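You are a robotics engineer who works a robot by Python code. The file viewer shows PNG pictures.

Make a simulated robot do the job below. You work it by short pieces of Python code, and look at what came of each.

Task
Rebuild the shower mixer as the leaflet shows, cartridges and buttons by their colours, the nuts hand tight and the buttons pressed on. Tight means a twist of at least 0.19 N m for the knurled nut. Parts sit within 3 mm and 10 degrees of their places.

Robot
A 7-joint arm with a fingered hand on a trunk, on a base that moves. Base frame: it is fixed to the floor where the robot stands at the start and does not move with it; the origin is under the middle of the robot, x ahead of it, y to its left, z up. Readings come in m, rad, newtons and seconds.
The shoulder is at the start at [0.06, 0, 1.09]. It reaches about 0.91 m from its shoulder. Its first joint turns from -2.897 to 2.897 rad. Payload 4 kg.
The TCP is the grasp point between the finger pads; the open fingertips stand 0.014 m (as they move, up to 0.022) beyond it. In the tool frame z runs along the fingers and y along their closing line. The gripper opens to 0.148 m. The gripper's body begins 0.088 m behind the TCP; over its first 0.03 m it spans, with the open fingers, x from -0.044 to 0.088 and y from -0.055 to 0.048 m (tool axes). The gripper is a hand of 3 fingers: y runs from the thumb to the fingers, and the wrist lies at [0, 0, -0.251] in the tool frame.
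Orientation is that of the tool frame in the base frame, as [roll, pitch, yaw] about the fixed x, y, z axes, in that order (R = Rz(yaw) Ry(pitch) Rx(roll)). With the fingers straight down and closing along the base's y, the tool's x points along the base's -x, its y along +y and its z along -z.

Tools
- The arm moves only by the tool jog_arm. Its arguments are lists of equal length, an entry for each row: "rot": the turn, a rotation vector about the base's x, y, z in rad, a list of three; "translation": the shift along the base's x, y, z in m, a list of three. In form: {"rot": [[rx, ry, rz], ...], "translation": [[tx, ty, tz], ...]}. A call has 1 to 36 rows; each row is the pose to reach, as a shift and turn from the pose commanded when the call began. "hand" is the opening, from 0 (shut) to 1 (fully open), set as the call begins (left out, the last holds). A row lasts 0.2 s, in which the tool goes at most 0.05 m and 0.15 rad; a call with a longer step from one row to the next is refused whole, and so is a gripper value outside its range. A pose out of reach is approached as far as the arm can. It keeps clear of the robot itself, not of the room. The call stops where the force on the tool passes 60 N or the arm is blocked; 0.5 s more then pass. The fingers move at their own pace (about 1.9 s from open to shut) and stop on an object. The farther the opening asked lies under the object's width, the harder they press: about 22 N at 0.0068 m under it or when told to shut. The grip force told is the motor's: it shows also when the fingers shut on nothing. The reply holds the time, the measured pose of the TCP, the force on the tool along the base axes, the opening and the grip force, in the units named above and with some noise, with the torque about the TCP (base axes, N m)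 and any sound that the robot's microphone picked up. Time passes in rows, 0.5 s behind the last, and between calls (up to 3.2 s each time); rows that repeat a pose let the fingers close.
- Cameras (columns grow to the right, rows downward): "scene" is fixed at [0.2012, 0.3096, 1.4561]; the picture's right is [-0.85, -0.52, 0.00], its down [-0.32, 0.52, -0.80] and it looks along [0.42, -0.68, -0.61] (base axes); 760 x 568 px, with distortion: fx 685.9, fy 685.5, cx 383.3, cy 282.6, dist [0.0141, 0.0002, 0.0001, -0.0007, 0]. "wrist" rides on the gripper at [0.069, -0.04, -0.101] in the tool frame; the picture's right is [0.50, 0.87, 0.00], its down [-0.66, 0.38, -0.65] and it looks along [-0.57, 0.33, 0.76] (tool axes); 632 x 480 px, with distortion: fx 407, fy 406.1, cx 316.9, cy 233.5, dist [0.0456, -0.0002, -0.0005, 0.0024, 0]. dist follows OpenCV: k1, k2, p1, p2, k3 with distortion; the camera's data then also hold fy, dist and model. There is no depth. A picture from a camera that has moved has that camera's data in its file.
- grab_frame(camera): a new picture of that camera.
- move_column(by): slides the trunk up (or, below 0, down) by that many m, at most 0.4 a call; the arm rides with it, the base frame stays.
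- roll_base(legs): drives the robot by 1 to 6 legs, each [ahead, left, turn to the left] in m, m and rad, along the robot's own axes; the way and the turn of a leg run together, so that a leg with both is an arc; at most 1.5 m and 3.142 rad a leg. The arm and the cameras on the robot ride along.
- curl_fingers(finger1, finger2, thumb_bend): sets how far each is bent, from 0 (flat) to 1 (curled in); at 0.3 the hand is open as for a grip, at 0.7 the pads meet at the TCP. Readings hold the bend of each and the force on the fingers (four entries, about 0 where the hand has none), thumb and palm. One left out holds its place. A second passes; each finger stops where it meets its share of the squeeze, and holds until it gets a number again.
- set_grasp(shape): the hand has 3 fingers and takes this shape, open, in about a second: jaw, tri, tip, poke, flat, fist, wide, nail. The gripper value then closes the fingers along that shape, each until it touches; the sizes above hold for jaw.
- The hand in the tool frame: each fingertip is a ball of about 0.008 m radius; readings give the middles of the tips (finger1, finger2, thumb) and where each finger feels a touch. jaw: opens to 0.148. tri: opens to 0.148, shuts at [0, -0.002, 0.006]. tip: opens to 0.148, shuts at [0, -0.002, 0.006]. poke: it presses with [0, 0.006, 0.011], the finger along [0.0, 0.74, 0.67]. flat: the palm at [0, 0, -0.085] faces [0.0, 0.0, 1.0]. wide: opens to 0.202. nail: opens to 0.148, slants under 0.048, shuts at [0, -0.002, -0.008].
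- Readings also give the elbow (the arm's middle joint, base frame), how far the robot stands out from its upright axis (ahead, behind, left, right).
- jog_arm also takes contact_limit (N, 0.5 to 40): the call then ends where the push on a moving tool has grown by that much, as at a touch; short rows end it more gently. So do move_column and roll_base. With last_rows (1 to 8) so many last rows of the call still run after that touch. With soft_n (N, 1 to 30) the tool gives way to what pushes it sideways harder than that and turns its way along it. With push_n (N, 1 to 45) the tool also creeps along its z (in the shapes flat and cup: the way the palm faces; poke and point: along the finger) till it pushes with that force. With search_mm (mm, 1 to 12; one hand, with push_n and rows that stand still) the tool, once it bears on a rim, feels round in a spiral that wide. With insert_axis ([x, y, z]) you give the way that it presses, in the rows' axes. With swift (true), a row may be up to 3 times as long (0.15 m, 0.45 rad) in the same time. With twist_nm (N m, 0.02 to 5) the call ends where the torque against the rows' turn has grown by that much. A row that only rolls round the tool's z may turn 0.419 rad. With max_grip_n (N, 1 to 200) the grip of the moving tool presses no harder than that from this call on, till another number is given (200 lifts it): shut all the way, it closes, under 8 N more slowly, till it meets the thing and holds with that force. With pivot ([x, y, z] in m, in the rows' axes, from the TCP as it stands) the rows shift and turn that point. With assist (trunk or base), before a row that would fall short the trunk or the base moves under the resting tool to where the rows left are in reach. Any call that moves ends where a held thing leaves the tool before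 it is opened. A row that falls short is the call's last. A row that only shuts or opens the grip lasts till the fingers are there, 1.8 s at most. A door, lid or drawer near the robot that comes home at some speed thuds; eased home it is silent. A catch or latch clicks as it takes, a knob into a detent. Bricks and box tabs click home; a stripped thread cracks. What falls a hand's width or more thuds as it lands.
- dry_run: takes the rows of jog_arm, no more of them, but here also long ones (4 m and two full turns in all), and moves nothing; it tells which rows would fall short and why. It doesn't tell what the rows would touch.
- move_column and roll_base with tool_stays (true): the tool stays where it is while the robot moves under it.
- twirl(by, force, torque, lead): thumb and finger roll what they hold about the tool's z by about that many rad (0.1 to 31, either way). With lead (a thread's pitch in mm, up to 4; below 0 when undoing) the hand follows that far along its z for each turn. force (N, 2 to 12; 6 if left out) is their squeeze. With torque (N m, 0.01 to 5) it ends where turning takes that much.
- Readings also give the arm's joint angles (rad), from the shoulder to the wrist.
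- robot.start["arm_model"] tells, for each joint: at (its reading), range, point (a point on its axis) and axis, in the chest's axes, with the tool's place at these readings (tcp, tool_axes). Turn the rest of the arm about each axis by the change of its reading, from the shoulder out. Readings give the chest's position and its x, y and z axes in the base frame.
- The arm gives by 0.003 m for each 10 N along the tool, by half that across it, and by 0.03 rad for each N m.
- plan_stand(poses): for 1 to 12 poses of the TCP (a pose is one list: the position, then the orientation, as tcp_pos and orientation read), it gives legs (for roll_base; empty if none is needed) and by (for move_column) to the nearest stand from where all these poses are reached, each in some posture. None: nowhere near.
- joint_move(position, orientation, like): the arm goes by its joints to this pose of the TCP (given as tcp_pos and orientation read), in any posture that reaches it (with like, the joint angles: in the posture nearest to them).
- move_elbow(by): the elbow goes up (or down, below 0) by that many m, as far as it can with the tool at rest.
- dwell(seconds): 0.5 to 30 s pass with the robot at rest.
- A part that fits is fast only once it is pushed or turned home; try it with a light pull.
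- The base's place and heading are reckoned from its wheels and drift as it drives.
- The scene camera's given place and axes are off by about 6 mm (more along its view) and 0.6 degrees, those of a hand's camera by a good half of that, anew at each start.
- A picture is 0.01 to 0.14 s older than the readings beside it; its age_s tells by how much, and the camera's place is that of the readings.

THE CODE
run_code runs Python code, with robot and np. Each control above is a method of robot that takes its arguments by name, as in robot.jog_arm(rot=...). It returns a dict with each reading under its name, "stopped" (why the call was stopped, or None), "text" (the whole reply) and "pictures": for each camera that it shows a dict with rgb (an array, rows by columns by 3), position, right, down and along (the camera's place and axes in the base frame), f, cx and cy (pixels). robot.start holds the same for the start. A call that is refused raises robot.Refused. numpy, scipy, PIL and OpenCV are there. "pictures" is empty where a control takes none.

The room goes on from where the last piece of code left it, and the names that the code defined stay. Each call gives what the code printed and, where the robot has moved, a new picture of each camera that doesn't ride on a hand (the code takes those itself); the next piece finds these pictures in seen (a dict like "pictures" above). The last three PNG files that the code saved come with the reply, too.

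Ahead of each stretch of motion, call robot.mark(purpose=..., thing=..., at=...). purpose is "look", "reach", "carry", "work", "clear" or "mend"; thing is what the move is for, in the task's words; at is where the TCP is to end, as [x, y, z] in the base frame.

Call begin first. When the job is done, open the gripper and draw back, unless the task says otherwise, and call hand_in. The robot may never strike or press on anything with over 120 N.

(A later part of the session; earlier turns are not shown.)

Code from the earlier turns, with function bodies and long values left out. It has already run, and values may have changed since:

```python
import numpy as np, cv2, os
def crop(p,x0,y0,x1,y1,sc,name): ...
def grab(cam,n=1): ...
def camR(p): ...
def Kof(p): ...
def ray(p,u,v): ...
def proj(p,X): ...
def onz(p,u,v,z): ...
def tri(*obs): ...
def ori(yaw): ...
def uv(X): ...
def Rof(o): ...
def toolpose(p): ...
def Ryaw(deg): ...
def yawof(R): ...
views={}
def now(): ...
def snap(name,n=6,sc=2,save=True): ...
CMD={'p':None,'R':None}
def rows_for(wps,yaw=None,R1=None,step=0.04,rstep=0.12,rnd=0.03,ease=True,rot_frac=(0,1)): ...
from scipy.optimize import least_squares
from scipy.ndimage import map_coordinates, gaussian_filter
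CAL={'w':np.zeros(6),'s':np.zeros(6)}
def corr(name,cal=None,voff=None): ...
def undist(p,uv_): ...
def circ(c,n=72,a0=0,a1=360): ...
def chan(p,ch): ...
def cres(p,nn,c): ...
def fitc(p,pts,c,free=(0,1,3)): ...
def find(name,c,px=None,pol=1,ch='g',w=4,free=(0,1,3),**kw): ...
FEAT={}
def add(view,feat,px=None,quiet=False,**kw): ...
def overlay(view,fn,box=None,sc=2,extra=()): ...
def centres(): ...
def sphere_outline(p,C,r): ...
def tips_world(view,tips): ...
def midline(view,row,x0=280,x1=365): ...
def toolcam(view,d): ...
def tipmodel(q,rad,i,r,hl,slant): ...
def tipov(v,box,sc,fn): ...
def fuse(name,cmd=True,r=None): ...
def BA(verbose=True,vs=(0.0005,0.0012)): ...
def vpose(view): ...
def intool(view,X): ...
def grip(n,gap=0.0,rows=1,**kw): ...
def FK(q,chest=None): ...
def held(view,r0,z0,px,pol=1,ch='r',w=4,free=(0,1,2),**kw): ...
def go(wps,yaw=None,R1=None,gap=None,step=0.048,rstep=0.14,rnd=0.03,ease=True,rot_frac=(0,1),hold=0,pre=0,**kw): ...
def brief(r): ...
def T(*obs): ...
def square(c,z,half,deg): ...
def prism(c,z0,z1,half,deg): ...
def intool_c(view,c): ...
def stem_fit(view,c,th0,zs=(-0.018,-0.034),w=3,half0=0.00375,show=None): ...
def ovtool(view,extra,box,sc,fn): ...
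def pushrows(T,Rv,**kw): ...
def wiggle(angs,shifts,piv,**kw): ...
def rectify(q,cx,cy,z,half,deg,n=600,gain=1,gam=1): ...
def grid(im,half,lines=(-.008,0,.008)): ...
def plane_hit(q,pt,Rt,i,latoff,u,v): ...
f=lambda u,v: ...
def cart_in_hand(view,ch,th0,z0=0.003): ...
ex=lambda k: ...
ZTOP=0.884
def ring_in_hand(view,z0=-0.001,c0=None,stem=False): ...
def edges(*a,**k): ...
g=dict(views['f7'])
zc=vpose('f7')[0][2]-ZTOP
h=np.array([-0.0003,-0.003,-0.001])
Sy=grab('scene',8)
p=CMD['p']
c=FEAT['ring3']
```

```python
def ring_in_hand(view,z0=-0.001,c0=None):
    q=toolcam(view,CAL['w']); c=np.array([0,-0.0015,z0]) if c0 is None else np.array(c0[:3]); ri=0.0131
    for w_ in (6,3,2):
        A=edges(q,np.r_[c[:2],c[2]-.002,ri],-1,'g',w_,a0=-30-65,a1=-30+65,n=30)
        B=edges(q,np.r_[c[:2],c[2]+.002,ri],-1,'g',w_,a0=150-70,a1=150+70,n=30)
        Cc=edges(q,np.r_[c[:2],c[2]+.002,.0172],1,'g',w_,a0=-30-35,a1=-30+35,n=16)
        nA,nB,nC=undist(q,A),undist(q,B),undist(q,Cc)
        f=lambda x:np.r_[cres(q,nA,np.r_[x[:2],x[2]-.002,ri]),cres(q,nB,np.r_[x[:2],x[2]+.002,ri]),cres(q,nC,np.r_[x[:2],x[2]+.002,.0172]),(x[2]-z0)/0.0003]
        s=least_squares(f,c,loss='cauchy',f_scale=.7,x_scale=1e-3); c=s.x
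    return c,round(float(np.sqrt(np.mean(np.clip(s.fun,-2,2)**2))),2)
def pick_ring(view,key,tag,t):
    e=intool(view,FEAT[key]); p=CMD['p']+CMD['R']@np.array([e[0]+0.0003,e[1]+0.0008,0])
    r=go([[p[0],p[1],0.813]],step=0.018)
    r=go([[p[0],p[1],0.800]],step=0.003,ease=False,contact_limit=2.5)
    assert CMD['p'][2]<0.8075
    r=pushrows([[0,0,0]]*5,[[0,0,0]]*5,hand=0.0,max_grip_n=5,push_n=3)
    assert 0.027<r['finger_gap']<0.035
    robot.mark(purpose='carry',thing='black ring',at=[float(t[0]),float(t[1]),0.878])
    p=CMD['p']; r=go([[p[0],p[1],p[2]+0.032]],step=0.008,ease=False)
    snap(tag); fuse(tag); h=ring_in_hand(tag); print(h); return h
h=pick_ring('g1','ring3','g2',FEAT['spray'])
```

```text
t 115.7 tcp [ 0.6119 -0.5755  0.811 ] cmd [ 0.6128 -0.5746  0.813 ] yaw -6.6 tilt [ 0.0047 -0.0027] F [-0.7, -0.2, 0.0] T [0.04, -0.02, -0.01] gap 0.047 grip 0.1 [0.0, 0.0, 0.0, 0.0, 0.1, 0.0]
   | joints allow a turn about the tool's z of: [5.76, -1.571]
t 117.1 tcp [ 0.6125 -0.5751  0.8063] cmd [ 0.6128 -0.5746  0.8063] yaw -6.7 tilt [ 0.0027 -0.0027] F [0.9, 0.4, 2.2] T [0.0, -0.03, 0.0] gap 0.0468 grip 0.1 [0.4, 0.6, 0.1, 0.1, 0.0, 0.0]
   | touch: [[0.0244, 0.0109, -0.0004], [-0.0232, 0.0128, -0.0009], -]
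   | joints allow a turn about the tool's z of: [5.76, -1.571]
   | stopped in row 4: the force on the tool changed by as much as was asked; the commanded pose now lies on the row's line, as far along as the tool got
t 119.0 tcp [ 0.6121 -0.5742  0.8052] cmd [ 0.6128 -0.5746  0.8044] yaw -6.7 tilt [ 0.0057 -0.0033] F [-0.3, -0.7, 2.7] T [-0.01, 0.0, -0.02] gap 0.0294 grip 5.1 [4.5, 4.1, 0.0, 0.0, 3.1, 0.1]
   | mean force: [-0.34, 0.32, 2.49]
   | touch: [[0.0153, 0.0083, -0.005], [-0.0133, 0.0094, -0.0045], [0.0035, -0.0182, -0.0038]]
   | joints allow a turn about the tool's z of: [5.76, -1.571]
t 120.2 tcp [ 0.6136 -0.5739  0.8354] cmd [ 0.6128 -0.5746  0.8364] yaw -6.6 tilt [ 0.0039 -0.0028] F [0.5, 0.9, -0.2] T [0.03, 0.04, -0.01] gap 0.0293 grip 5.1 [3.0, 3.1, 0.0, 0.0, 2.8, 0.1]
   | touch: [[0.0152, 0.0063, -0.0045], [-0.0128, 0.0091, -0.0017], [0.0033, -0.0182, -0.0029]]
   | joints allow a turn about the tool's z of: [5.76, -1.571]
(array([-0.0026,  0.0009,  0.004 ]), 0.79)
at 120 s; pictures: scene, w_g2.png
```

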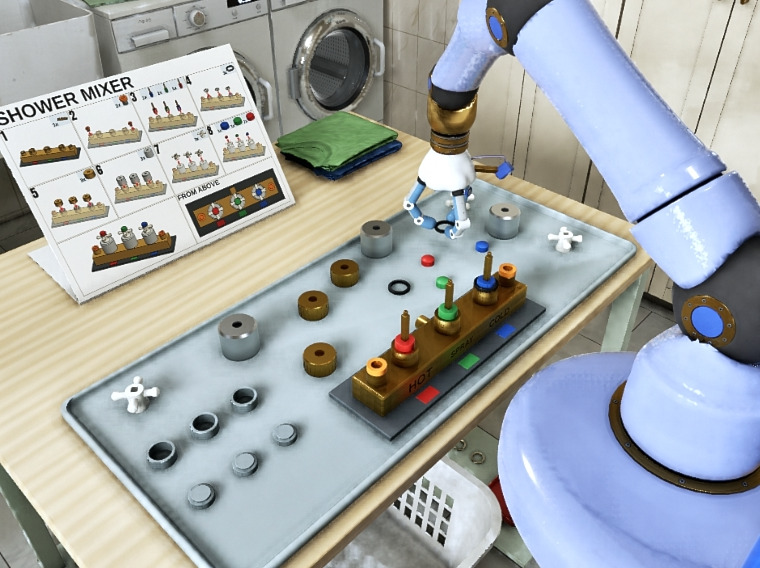

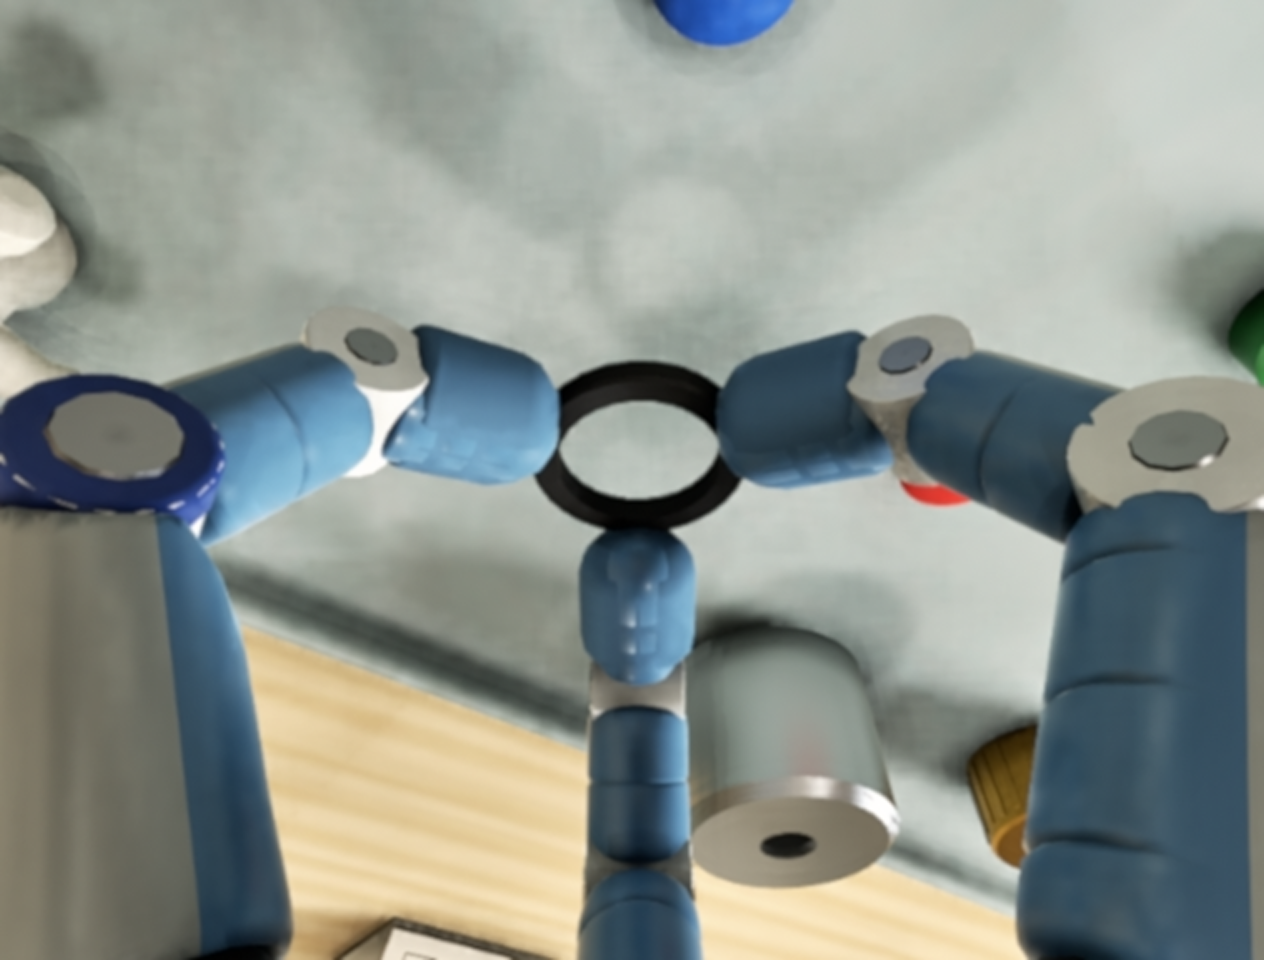

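```python
print(now()[0],CMD['p'],yawof(CMD['R']))
def edges3(q,Xf,pol,ch,w,angs,ming=3):
    """edge points along a 3D curve Xf(angle); pol=1: brighter away from the curve's middle"""
    I=gaussian_filter(chan(q,ch),0.6); angs=np.array(angs,float)
    a=proj(q,Xf(angs)); b=proj(q,Xf(angs+.5)); m=proj(q,Xf(np.array([0,120,240.])).mean(0))[0]
    t=b-a; N=np.c_[t[:,1],-t[:,0]]; N/=np.linalg.norm(N,axis=1)[:,None]; N*=np.sign(((a-m)*N).sum(1))[:,None]
    s=np.arange(-w,w+.01,.125); out=[]
    for k in range(len(angs)):
        pp=a[k]+s[:,None]*N[k]
        if pp.min()<1 or pp[:,0].max()>I.shape[1]-2 or pp[:,1].max()>I.shape[0]-2: continue
        pr=map_coordinates(I,[pp[:,1],pp[:,0]],order=3,prefilter=False); g=np.gradient(pr,s); g=np.abs(g) if pol==0 else pol*g; j=g.argmax()
        if 1<j<len(s)-2 and g[j]>ming:
            ww=np.clip(g-0.7*g[j],0,None)*(np.abs(s-s[j])<2); out.append(np.r_[angs[k],a[k]+N[k]*(ww*s).sum()/ww.sum(),N[k]])
    return np.array(out).reshape(-1,5)
def cyl(x,dz,r):
    R=cv2.Rodrigues(np.array([x[3],x[4],0.]))[0]
    return lambda A: x[:3]+np.c_[r*np.cos(np.radians(A)),r*np.sin(np.radians(A)),np.full(len(A),dz)]@R.T
def fitmodel(q,x0,arcs,sig,ws=(6,3,2),pri=None):
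    x=np.array(x0,float); pri=np.array(x0 if pri is None else pri,float)
    for w_ in ws:
        E=[edges3(q,cyl(x,dz,r),pol,ch,w_,np.arange(a0,a1,4.)) for dz,r,pol,ch,a0,a1 in arcs]
        def f(x):
            o=[((proj(q,cyl(x,a[0],a[1])(e[:,0]))-e[:,1:3])*e[:,3:]).sum(1)/2 for a,e in zip(arcs,E) if len(e)]
            return np.concatenate(o+[(x-pri)/sig])
        s=least_squares(f,x,loss='soft_l1',f_scale=.3,x_scale=[1e-3]*3+[.03]*2); x=s.x
    return x,[len(e) for e in E],round(float(np.sqrt(np.mean(s.fun[:-5]**2))*2),2)
RARC=[(-.002,.0131,-1,'g',-95,35),(.002,.0131,-1,'g',80,220),(.002,.0172,1,'g',-62,2),(-.002,.0172,1,'g',75,115),(-.002,.0172,1,'g',185,225)]
def ringfit(view,x0=(0,-0.001,-0.001,0,0)):
    return fitmodel(toolcam(view,CAL['w']),x0,RARC,np.array([.005,.005,.001,.3,.3]),pri=(0,-0.001,-0.001,0,0))
def ringov(view,x,fn):
    A=np.arange(0,360,6.); ovtool(view,[cyl(x,dz,r)(A) for dz in (-.002,.002) for r in (.0131,.0172)],(250,160,390,280),8,fn)
for v in ('f2','f3','f4','f5','g2'):
    x=ringfit(v); print(v,x)
ringov('g2',x[0],'a.png')
```

```text
[ 0.6141 -0.5738  0.8341] [ 0.6128 -0.5746  0.8364] -7.000000000000004
f2 (array([ 0.0011, -0.001 , -0.0033,  0.0192,  0.0211]), [33, 35, 16, 10, 10], 0.33)
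f3 (array([-0.    , -0.0024, -0.0045,  0.0189,  0.023 ]), [31, 35, 16, 10, 8], 0.39)
f4 (array([-0.0006, -0.0022, -0.0017,  0.0382, -0.0673]), [33, 35, 16, 10, 10], 0.17)
f5 (array([-0.0005, -0.0026, -0.0016,  0.0306, -0.0722]), [32, 35, 16, 10, 10], 0.29)
g2 (array([ 0.0012, -0.0013, -0.0017,  0.0567,  0.0647]), [33, 35, 16, 10, 10], 0.2)
at 120 s; pictures: a.png
```

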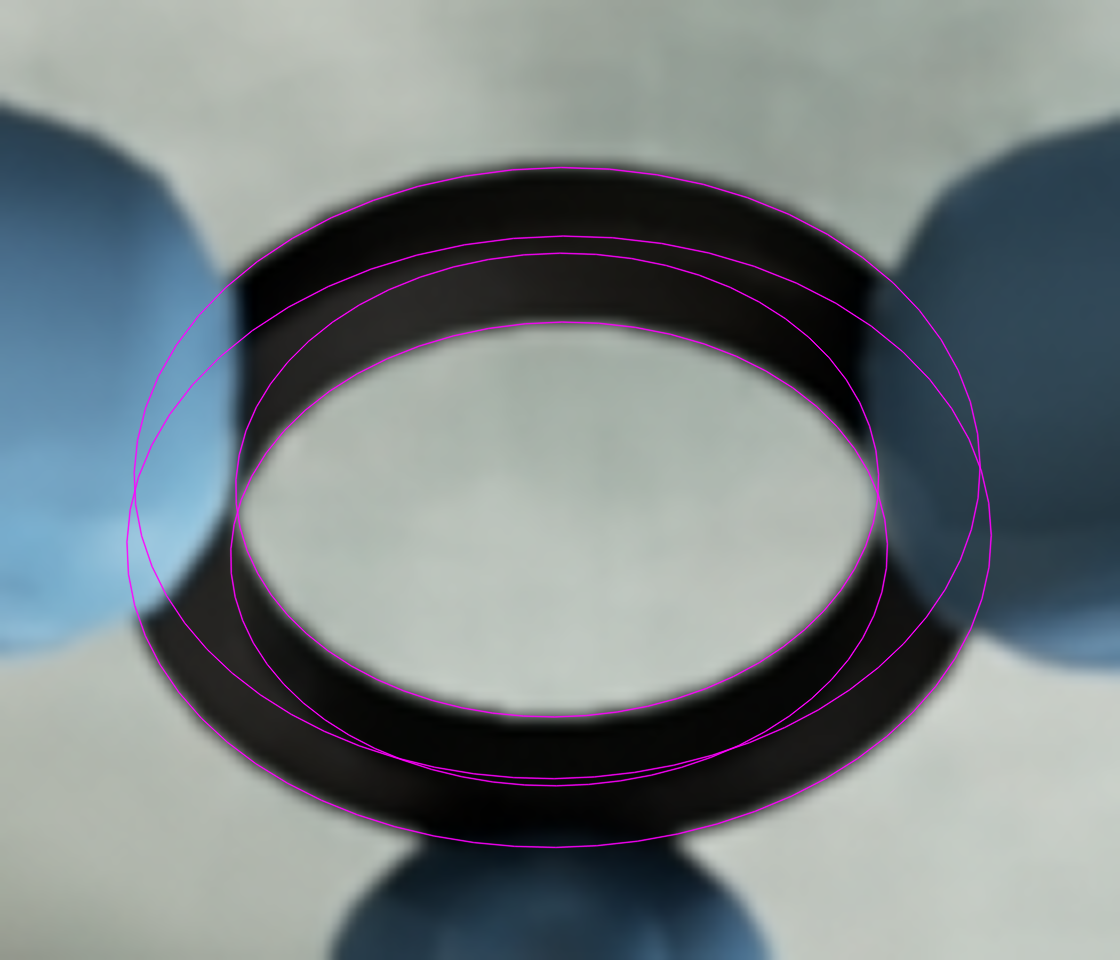

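```python
BIAS=np.array([-0.0004,0.0003,0.0006])
hx=x[0][:3]+BIAS
t=FEAT['spray']; off=Ryaw(18)@np.array([hx[0],hx[1],0]); p=CMD['p']
robot.mark(purpose='carry',thing='second black ring',at=[float(t[0]),float(t[1]),0.878])
r=go([[0.595,-0.52,0.91],[0.56,-0.37,0.95],[t[0]-off[0],t[1]-off[1],0.947]],yaw=18,rnd=0.05,step=0.038,rot_frac=(0.1,0.9))
snap('g3'); fuse('g3')
x=ringfit('g3',x[0]); print(x)
c,pts,e=find('g3',np.r_[t[:2],ZTOP,0.012],pol=-1,ch='gr',a0=48+40,a1=48+320,w=4,free=(0,1,3)); print(c,len(pts),intool('g3',c),intool('g3',t))
```

```text
t 122.9 tcp [ 0.489  -0.3294  0.9472] cmd [ 0.4881 -0.3306  0.947 ] yaw 17.9 tilt [ 0.0056 -0.0017] F [-0.5, 0.8, -0.4] T [0.01, -0.01, -0.03] gap 0.0295 grip 5.0 [3.0, 2.7, 0.0, 0.2, 3.0, 0.0]
   | touch: [[0.0146, 0.0069, -0.0038], [-0.0142, 0.0092, -0.0021], [0.0031, -0.0178, -0.0027]]
   | joints allow a turn about the tool's z of: [6.283, -0.873]
(array([ 0.0015, -0.0017, -0.0017,  0.0516,  0.061 ]), [32, 35, 16, 10, 10], 0.28)
[ 0.4882 -0.3317  0.884   0.0125] 54 [ 0.0012 -0.0019  0.0631] [ 0.0018 -0.0018  0.0718]
at 123 s; pictures: scene, w_g3.png
```

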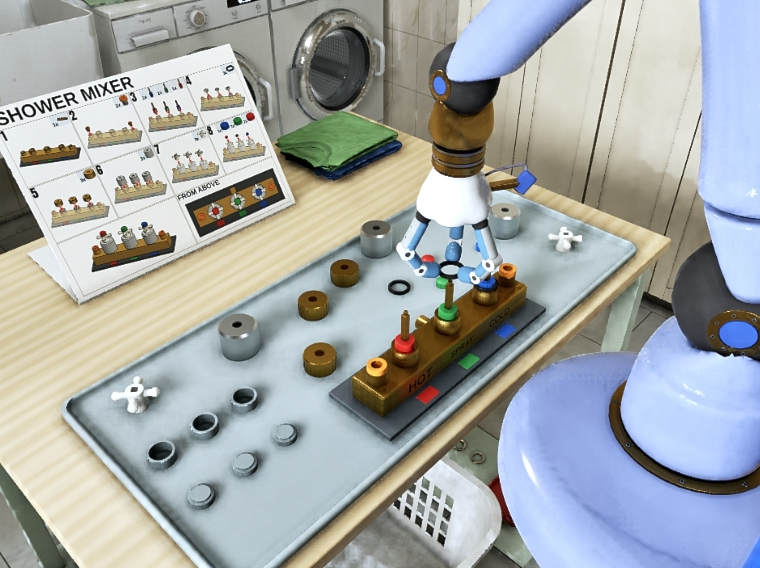

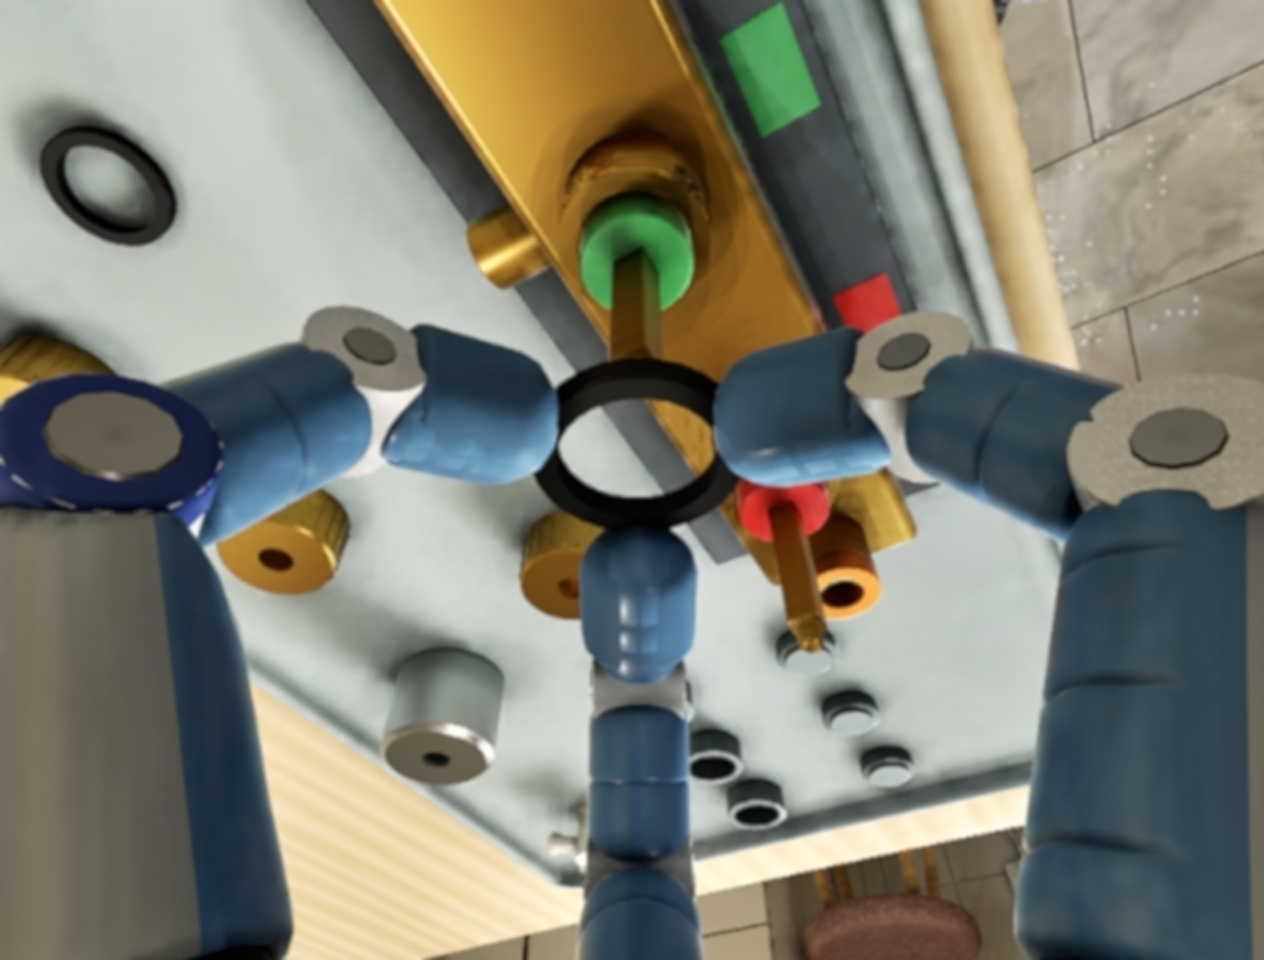

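```python
p=CMD['p']+CMD['R']@np.array([-0.0001,-0.0002,0])
r=go([[p[0],p[1],0.892]],step=0.018)
r=go([[p[0],p[1],0.878]],step=0.003,ease=False,contact_limit=3)
snap('g4'); fuse('g4',False)
```

```text
t 124.1 tcp [ 0.4871 -0.3305  0.8916] cmd [ 0.4882 -0.3307  0.892 ] yaw 17.9 tilt [ 0.0048 -0.    ] F [-0.6, -0.1, 0.4] T [-0.02, -0.02, -0.03] gap 0.0291 grip 5.2 [2.6, 2.4, 0.1, 0.0, 3.3, 0.0]
   | touch: [[0.0159, 0.0055, -0.0042], [-0.0131, 0.0092, -0.002], [0.0031, -0.018, -0.0033]]
   | joints allow a turn about the tool's z of: [6.283, -1.92]
t 125.5 tcp [ 0.4888 -0.3302  0.877 ] cmd [ 0.4882 -0.3307  0.878 ] yaw 17.8 tilt [0.0055 0.0008] F [-0.2, -0.5, 0.9] T [-0.01, -0.01, -0.02] gap 0.0299 grip 5.2 [2.8, 2.6, 0.1, 0.0, 3.3, 0.0]
   | touch: [[0.0167, 0.0069, -0.0043], [-0.0134, 0.0088, -0.002], [0.0028, -0.0182, -0.0034]]
   | joints allow a turn about the tool's z of: [6.283, -1.92]
at 126 s; pictures: scene, w_g4.png
```

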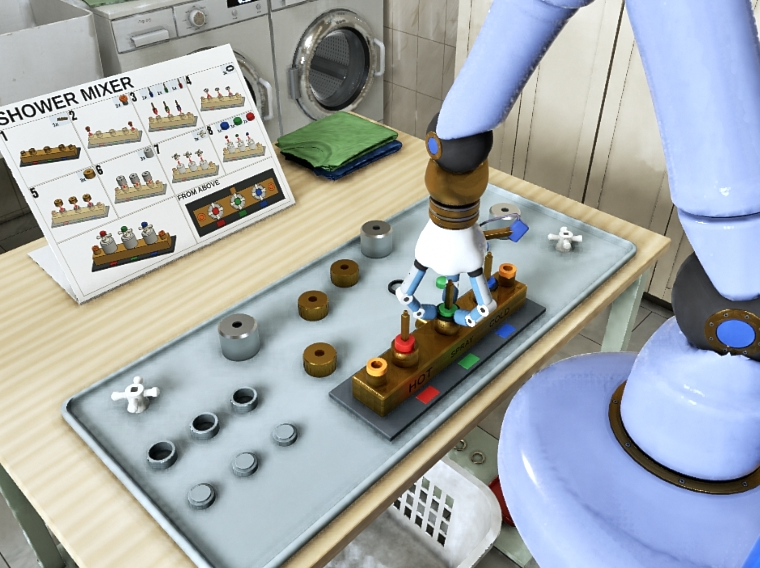

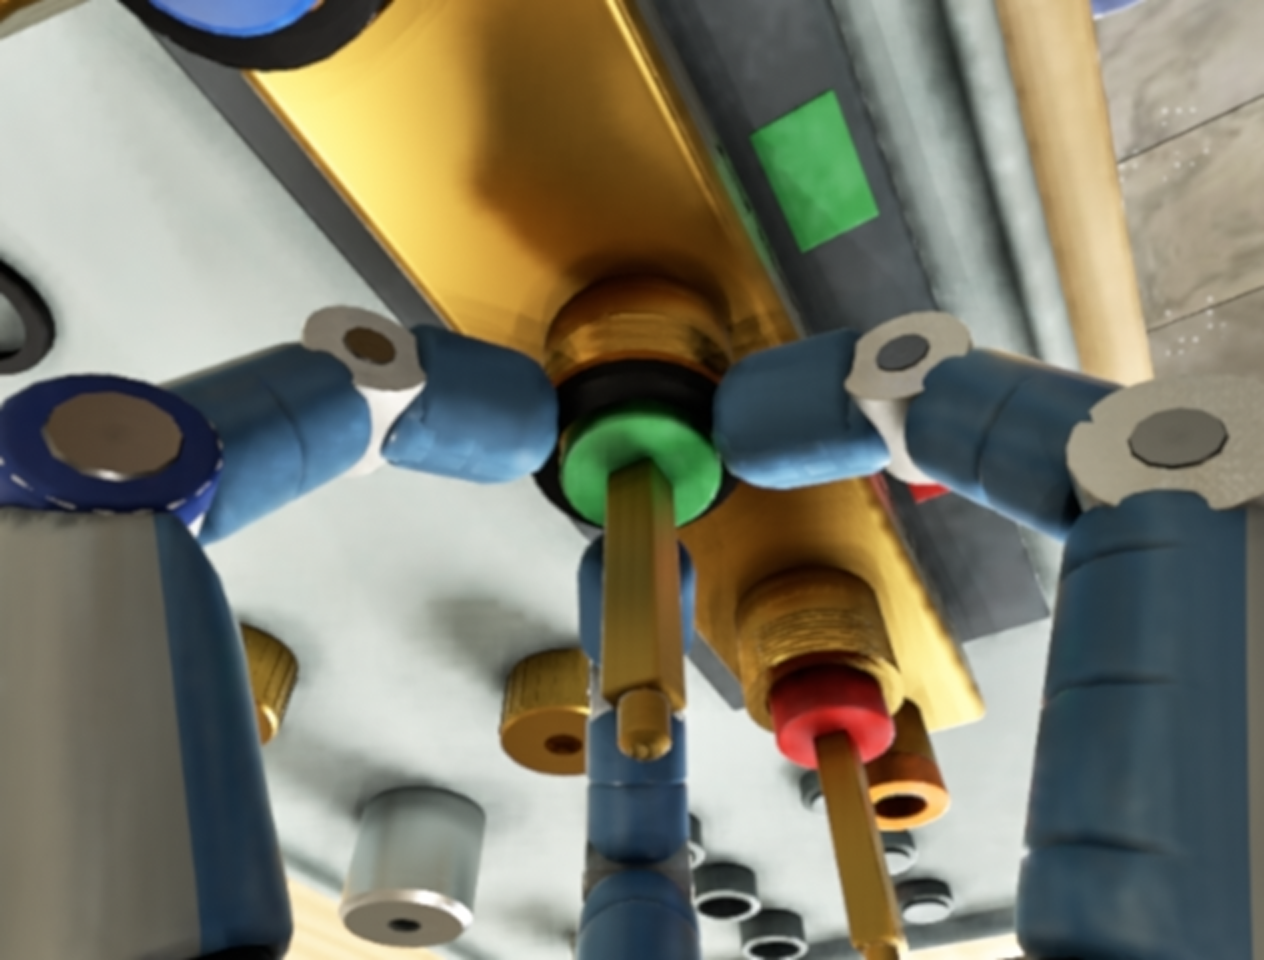

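```python
p=CMD['p']
robot.mark(purpose='clear',thing='second black ring',at=[float(p[0]),float(p[1]),0.945])
r=go([[p[0],p[1],0.945]],gap=0.045,pre=2,step=0.035)
snap('g5',save=False); fuse('g5'); crop(views['g5'],240,50,400,220,4,'a.png')
c=FEAT['ring1']
robot.mark(purpose='reach',thing='third black ring',at=[float(c[0]),float(c[1]),0.805])
r=go([[0.59,-0.405,0.94],[c[0],c[1],0.862]],yaw=22,rnd=0.05)
snap('h1',save=False); fuse('h1')
add('h1','ring1',ch='r',w=5); BA(['ring1']); e=intool('h1',FEAT['ring1']); print(e)
assert np.abs(e[:2]).max()<0.004
h=pick_ring('h1','ring1','h2',FEAT['hot'])
x=ringfit('h2'); print(x)
```

```text
t 127.6 tcp [ 0.4872 -0.3311  0.9451] cmd [ 0.4882 -0.3307  0.945 ] yaw 18.3 tilt [0.0006 0.0012] F [0.1, 0.2, -0.4] T [0.0, 0.02, -0.01] gap 0.0464 grip 0.1 [0.0, 0.1, 0.0, 0.0, 0.0, 0.0]
   | joints allow a turn about the tool's z of: [6.283, -0.698]
t 129.4 tcp [ 0.6121 -0.4262  0.8613] cmd [ 0.6138 -0.4255  0.862 ] yaw 22.2 tilt [-0.0015  0.0024] F [-0.3, 0.6, -0.3] T [0.02, -0.01, 0.03] gap 0.0464 grip 0.1 [0.0, 0.0, 0.0, 0.1, 0.0, 0.0]
   | joints allow a turn about the tool's z of: [6.109, -1.396]
h1 ring1 [ 0.6138 -0.4243  0.8077  0.0179] 44 rms 0.62
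cost 17.3 350 w [-0.0014 -0.003  -0.0054  0.0027  0.0013 -0.0035] +- [0.0004 0.0004 0.0004 0.001  0.001  0.0011]
e3 rms 0.23 [-0.0001 -0.      0.0004  0.0004 -0.0009 -0.0001] []
f1 rms 0.15 [ 0. -0.  0. -0. -0. -0.] []
g1 rms 0.34 [ 0.0001 -0.      0.     -0.     -0.0001 -0.    ] []
h1 rms 0.96 [-0.     -0.0003 -0.0001 -0.0003  0.     -0.0001] [('ring1', [-0.7, -1.1])]
ring1 [ 0.6137 -0.4252  0.8079] +- [0.0008 0.0006 0.0009] r 0.0178
[-0.0014  0.0006  0.0535]
t 130.7 tcp [ 0.6141 -0.4241  0.8117] cmd [ 0.6143 -0.4237  0.813 ] yaw 22.1 tilt [-0.0029  0.0042] F [0.1, -0.4, -0.6] T [0.0, 0.0, -0.01] gap 0.0464 grip 0.0 [0.1, 0.0, 0.0, 0.0, 0.1, 0.0]
   | joints allow a turn about the tool's z of: [6.109, -1.396]
t 132.1 tcp [ 0.6147 -0.4233  0.8057] cmd [ 0.6143 -0.4237  0.8057] yaw 22.2 tilt [-0.0005  0.0015] F [0.5, 0.0, 0.3] T [0.02, -0.03, -0.01] gap 0.0472 grip 0.0 [0.0, 1.6, 0.1, 0.0, 0.0, 0.1]
   | touch: [-, [-0.0235, 0.0131, -0.0001], -]
   | joints allow a turn about the tool's z of: [6.109, -1.396]
   | stopped in row 5: the force on the tool changed by as much as was asked; the commanded pose now lies on the row's line, as far along as the tool got
t 134.8 tcp [ 0.6146 -0.4232  0.8054] cmd [ 0.6143 -0.4237  0.8049] yaw 22.2 tilt [-0.0013  0.0022] F [0.2, 0.0, 1.6] T [0.01, 0.01, 0.02] gap 0.03 grip 5.3 [3.8, 3.7, 0.0, 0.1, 3.2, 0.1]
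   | mean force: [-0.09, 0.38, 3.46]
   | touch: [[0.0138, 0.0082, -0.0049], [-0.0129, 0.0093, -0.0046], [0.002, -0.018, -0.0041]]
   | joints allow a turn about the tool's z of: [6.109, -1.396]
t 136.0 tcp [ 0.6142 -0.424   0.8376] cmd [ 0.6143 -0.4237  0.8369] yaw 22.2 tilt [-0.0035  0.0019] F [0.5, 0.3, -0.2] T [-0.03, -0.01, -0.01] gap 0.0298 grip 5.3 [3.4, 3.2, 0.0, 0.0, 3.0, 0.1]
   | touch: [[0.0148, 0.007, -0.002], [-0.0134, 0.0087, -0.0024], [0.0026, -0.0182, -0.0036]]
   | joints allow a turn about the tool's z of: [6.109, -1.396]
(array([ 0.001 , -0.0012, -0.0011]), 0.7)
(array([ 0.0011, -0.0017, -0.0013,  0.0609, -0.0147]), [33, 35, 16, 10, 10], 0.17)
at 136 s; pictures: scene, a.png, w_h2.png
```

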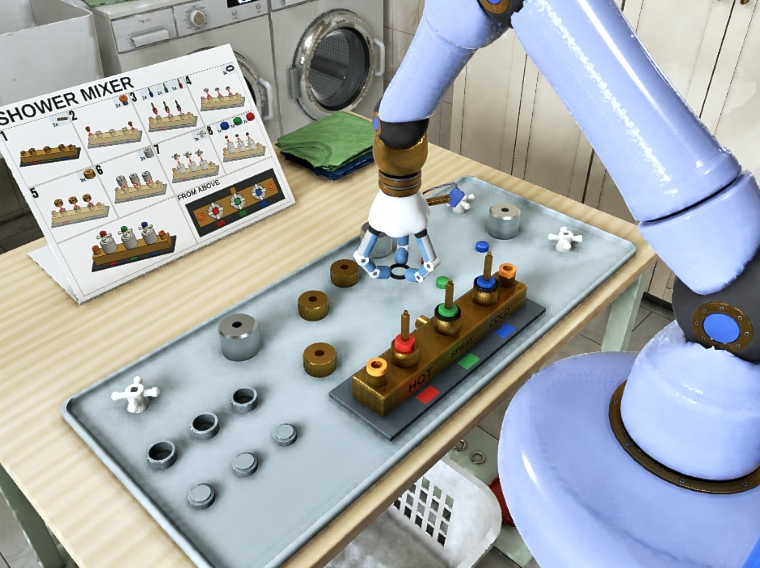

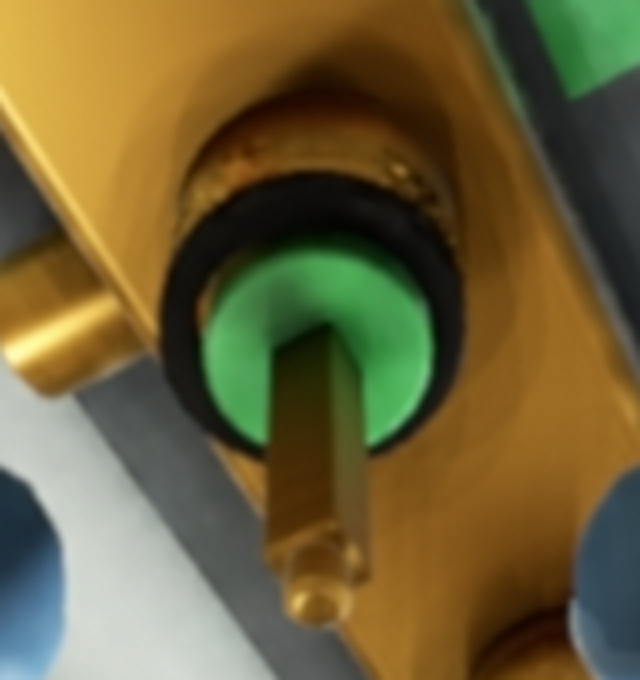

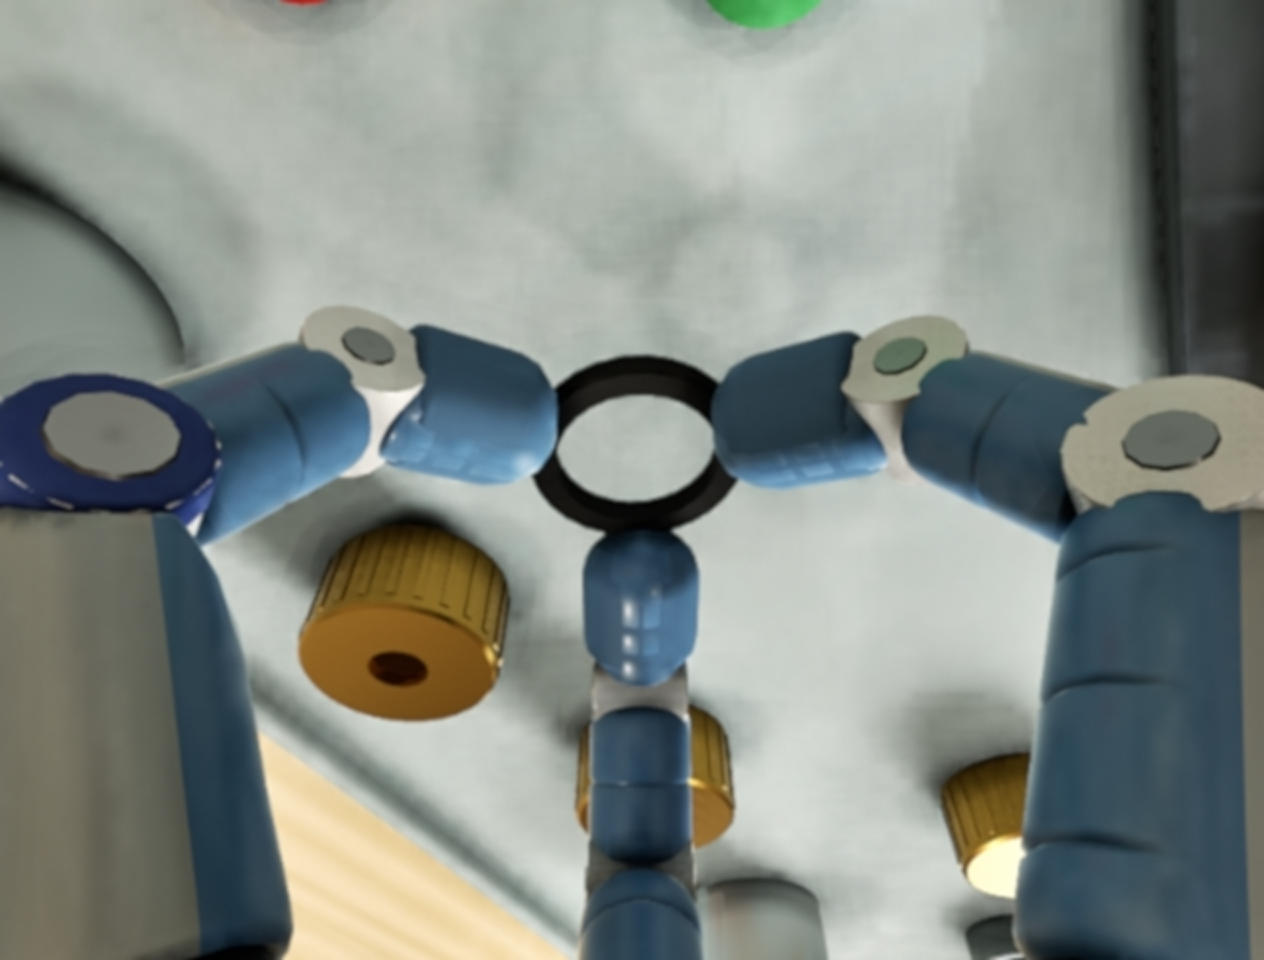

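```python
hx=x[0][:3]+BIAS
t=FEAT['hot']; off=Ryaw(18)@np.array([hx[0],hx[1],0]); p=CMD['p']
r=go([[0.605,-0.38,0.915],[0.565,-0.28,0.95],[t[0]-off[0],t[1]-off[1],0.947]],yaw=18,rnd=0.05,step=0.038)
snap('h3',save=False); fuse('h3')
x=ringfit('h3',x[0]); print(x); hx=x[0][:3]+BIAS
c,pts,e=find('h3',np.r_[t[:2],ZTOP,0.012],pol=-1,ch='rg',a0=48+40,a1=48+320,w=4,free=(0,1,3)); print(c,len(pts),intool('h3',c),intool('h3',t))
e=0.5*(intool('h3',c)+intool('h3',t))-hx; print(e)
assert np.abs(e[:2]).max()<0.003 and 0.027<r['finger_gap']<0.035
p=CMD['p']+0.7*CMD['R']@np.array([e[0],e[1],0])
r=go([[p[0],p[1],0.892]],step=0.018)
r=go([[p[0],p[1],0.878]],step=0.003,ease=False,contact_limit=3)
snap('h4'); fuse('h4',False)
```

```text
t 138.3 tcp [ 0.507  -0.2478  0.9464] cmd [ 0.5065 -0.2473  0.947 ] yaw 18.1 tilt [0.0053 0.0003] F [-0.4, -0.1, -0.1] T [-0.02, 0.05, -0.02] gap 0.0286 grip 4.6 [3.3, 2.7, 0.0, 0.0, 3.0, 0.1]
   | touch: [[0.0147, 0.0064, -0.0007], [-0.0124, 0.0087, -0.0008], [0.0026, -0.0194, -0.0005]]
   | joints allow a turn about the tool's z of: [5.934, -1.047]
(array([ 0.0012, -0.0018, -0.0008,  0.0176,  0.0329]), [31, 35, 16, 10, 10], 0.27)
[ 0.5062 -0.2478  0.884   0.0124] 54 [ 0.0007 -0.0002  0.0626] [ 0.001  -0.0012  0.0711]
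[0.     0.0008 0.0671]
t 139.5 tcp [ 0.5066 -0.2471  0.8916] cmd [ 0.5063 -0.2468  0.892 ] yaw 18.1 tilt [0.0036 0.0019] F [0.1, 0.1, 0.4] T [-0.02, 0.02, 0.02] gap 0.0286 grip 5.0 [3.1, 3.5, 0.1, 0.1, 4.0, 0.1]
   | touch: [[0.0141, 0.0083, -0.0006], [-0.0134, 0.009, -0.0014], [0.0029, -0.0191, -0.0001]]
   | joints allow a turn about the tool's z of: [5.934, -2.094]
t 140.8 tcp [ 0.5064 -0.247   0.8776] cmd [ 0.5063 -0.2468  0.878 ] yaw 18.1 tilt [0.0045 0.0024] F [1.1, 0.2, 0.5] T [0.04, 0.01, 0.01] gap 0.0287 grip 5.1 [3.2, 3.2, 0.0, 0.1, 4.4, 0.0]
   | touch: [[0.0134, 0.0088, -0.0017], [-0.0127, 0.01, -0.0007], [0.0029, -0.0174, -0.0017]]
   | joints allow a turn about the tool's z of: [5.934, -2.094]
at 141 s; pictures: scene, w_h4.png
```

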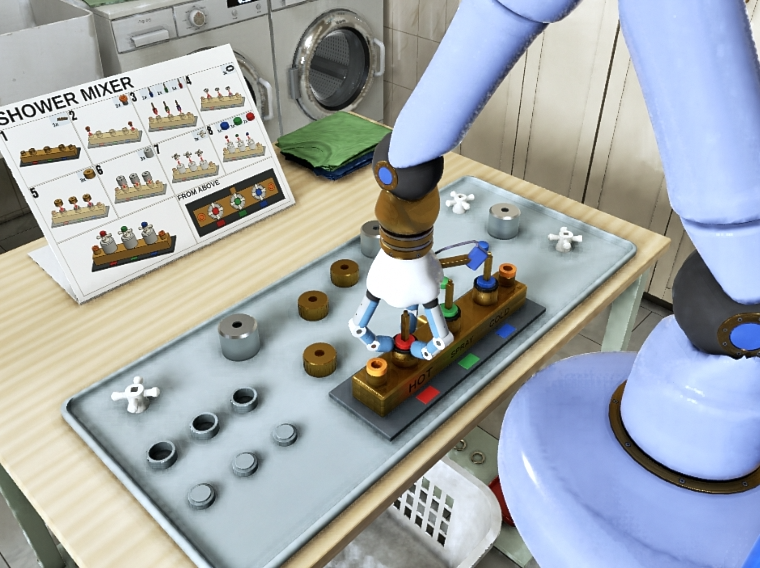

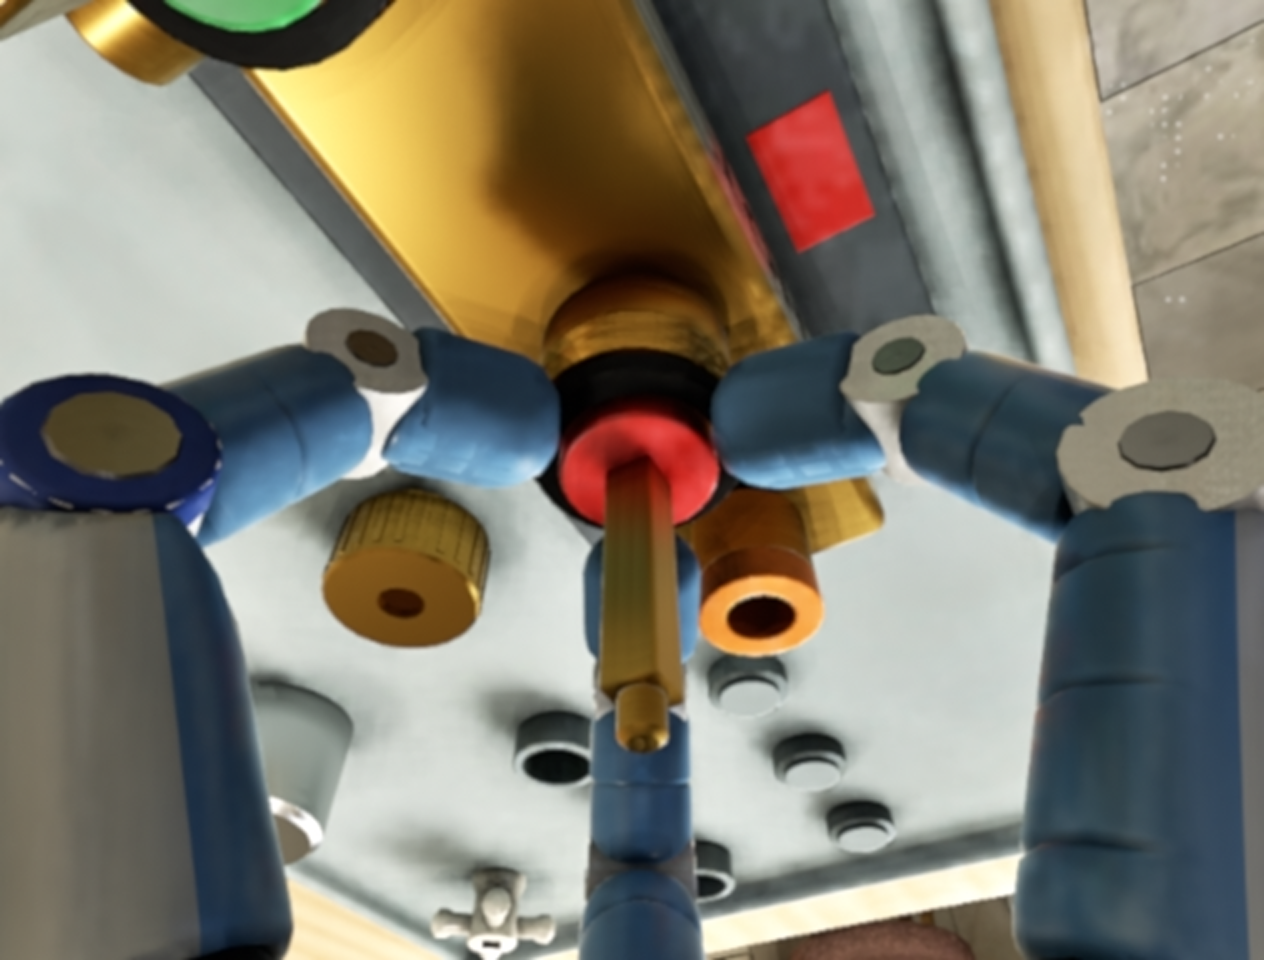

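```python
p=CMD['p']
robot.mark(purpose='clear',thing='third black ring',at=[float(p[0]),float(p[1]),0.945])
r=go([[p[0],p[1],0.945]],gap=0.045,pre=2,step=0.035)
snap('h5',save=False); fuse('h5'); crop(views['h5'],240,50,400,220,4,'a.png')
c=FEAT['nut1']
robot.mark(purpose='reach',thing='knurled nut',at=[float(c[0]),float(c[1]),0.8284])
r=go([[c[0],c[1],0.94]])
r=robot.set_grasp(shape='tip'); brief(r)
r=go([[c[0],c[1],0.875]],gap=0.058,step=0.012,hold=1,max_grip_n=15); print(r['fingertips'])
snap('i1'); fuse('i1')
add('i1','nut1',ch='r',w=5); BA(['nut1']); print(intool('i1',FEAT['nut1']))
crop(views['g4'],360,275,460,365,10,'b.png')
```

```text
t 142.7 tcp [ 0.5066 -0.2466  0.9437] cmd [ 0.5063 -0.2468  0.945 ] yaw 18.1 tilt [ 0.0039 -0.0004] F [-0.4, -0.1, 0.2] T [0.0, 0.01, -0.01] gap 0.0474 grip 0.1 [0.0, 0.0, 0.1, 0.0, 0.0, 0.1]
   | joints allow a turn about the tool's z of: [5.934, -1.047]
t 144.0 tcp [ 0.6209 -0.2211  0.9398] cmd [ 0.6205 -0.2209  0.94  ] yaw 18.0 tilt [-0.0018  0.0033] F [0.5, -0.5, 0.5] T [-0.03, -0.03, 0.02] gap 0.0474 grip 0.0 [0.0, 0.0, 0.0, 0.1, 0.0, 0.0]
   | joints allow a turn about the tool's z of: [5.76, -2.094]
t 144.9 tcp [ 0.6201 -0.2209  0.9395] cmd [ 0.6205 -0.2209  0.94  ] yaw 18.1 tilt [-0.0014 -0.0009] F [0.1, 0.6, -0.2] T [-0.02, -0.08, -0.01] gap 0.1434 grip 0.1 [0.0, 0.0, 0.0, 0.1, 0.1, 0.1]
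t 147.0 tcp [ 0.6203 -0.221   0.8748] cmd [ 0.6205 -0.2209  0.875 ] yaw 18.0 tilt [ 0.0015 -0.0005] F [0.4, 0.4, -0.5] T [0.03, -0.01, 0.03] gap 0.0574 grip 0.1 [0.0, 0.0, 0.0, 0.1, 0.1, 0.0]
   | joints allow a turn about the tool's z of: [5.76, -2.094]
[[0.0279, 0.0161, 0.0055], [-0.0281, 0.0158, 0.0053], [0.0003, -0.038, 0.0058]]
i1 nut1 [ 0.6198 -0.2217  0.8296  0.0056] 42 rms 0.54
cost 17.9 358 w [-0.0014 -0.003  -0.0054  0.0027  0.0013 -0.0035] +- [0.0004 0.0004 0.0004 0.001  0.001  0.0011]
f1 rms 0.15 [ 0. -0.  0. -0. -0. -0.] []
g1 rms 0.32 [ 0.0001 -0.      0.     -0.     -0.0001 -0.    ] []
h1 rms 0.98 [-0.     -0.0003 -0.0001 -0.0003  0.     -0.0001] [('ring1', [-0.7, -1.2])]
i1 rms 0.80 [ 0.0002  0.0002  0.0002  0.0002 -0.0002 -0.    ] [('nut1', [-0.1, 1.1])]
nut1 [ 0.6205 -0.221   0.8296] +- [0.0005 0.0004 0.0006] r 0.0059
[ 0.0002 -0.0002  0.0455]
at 147 s; pictures: scene, a.png, w_i1.png, b.png
```

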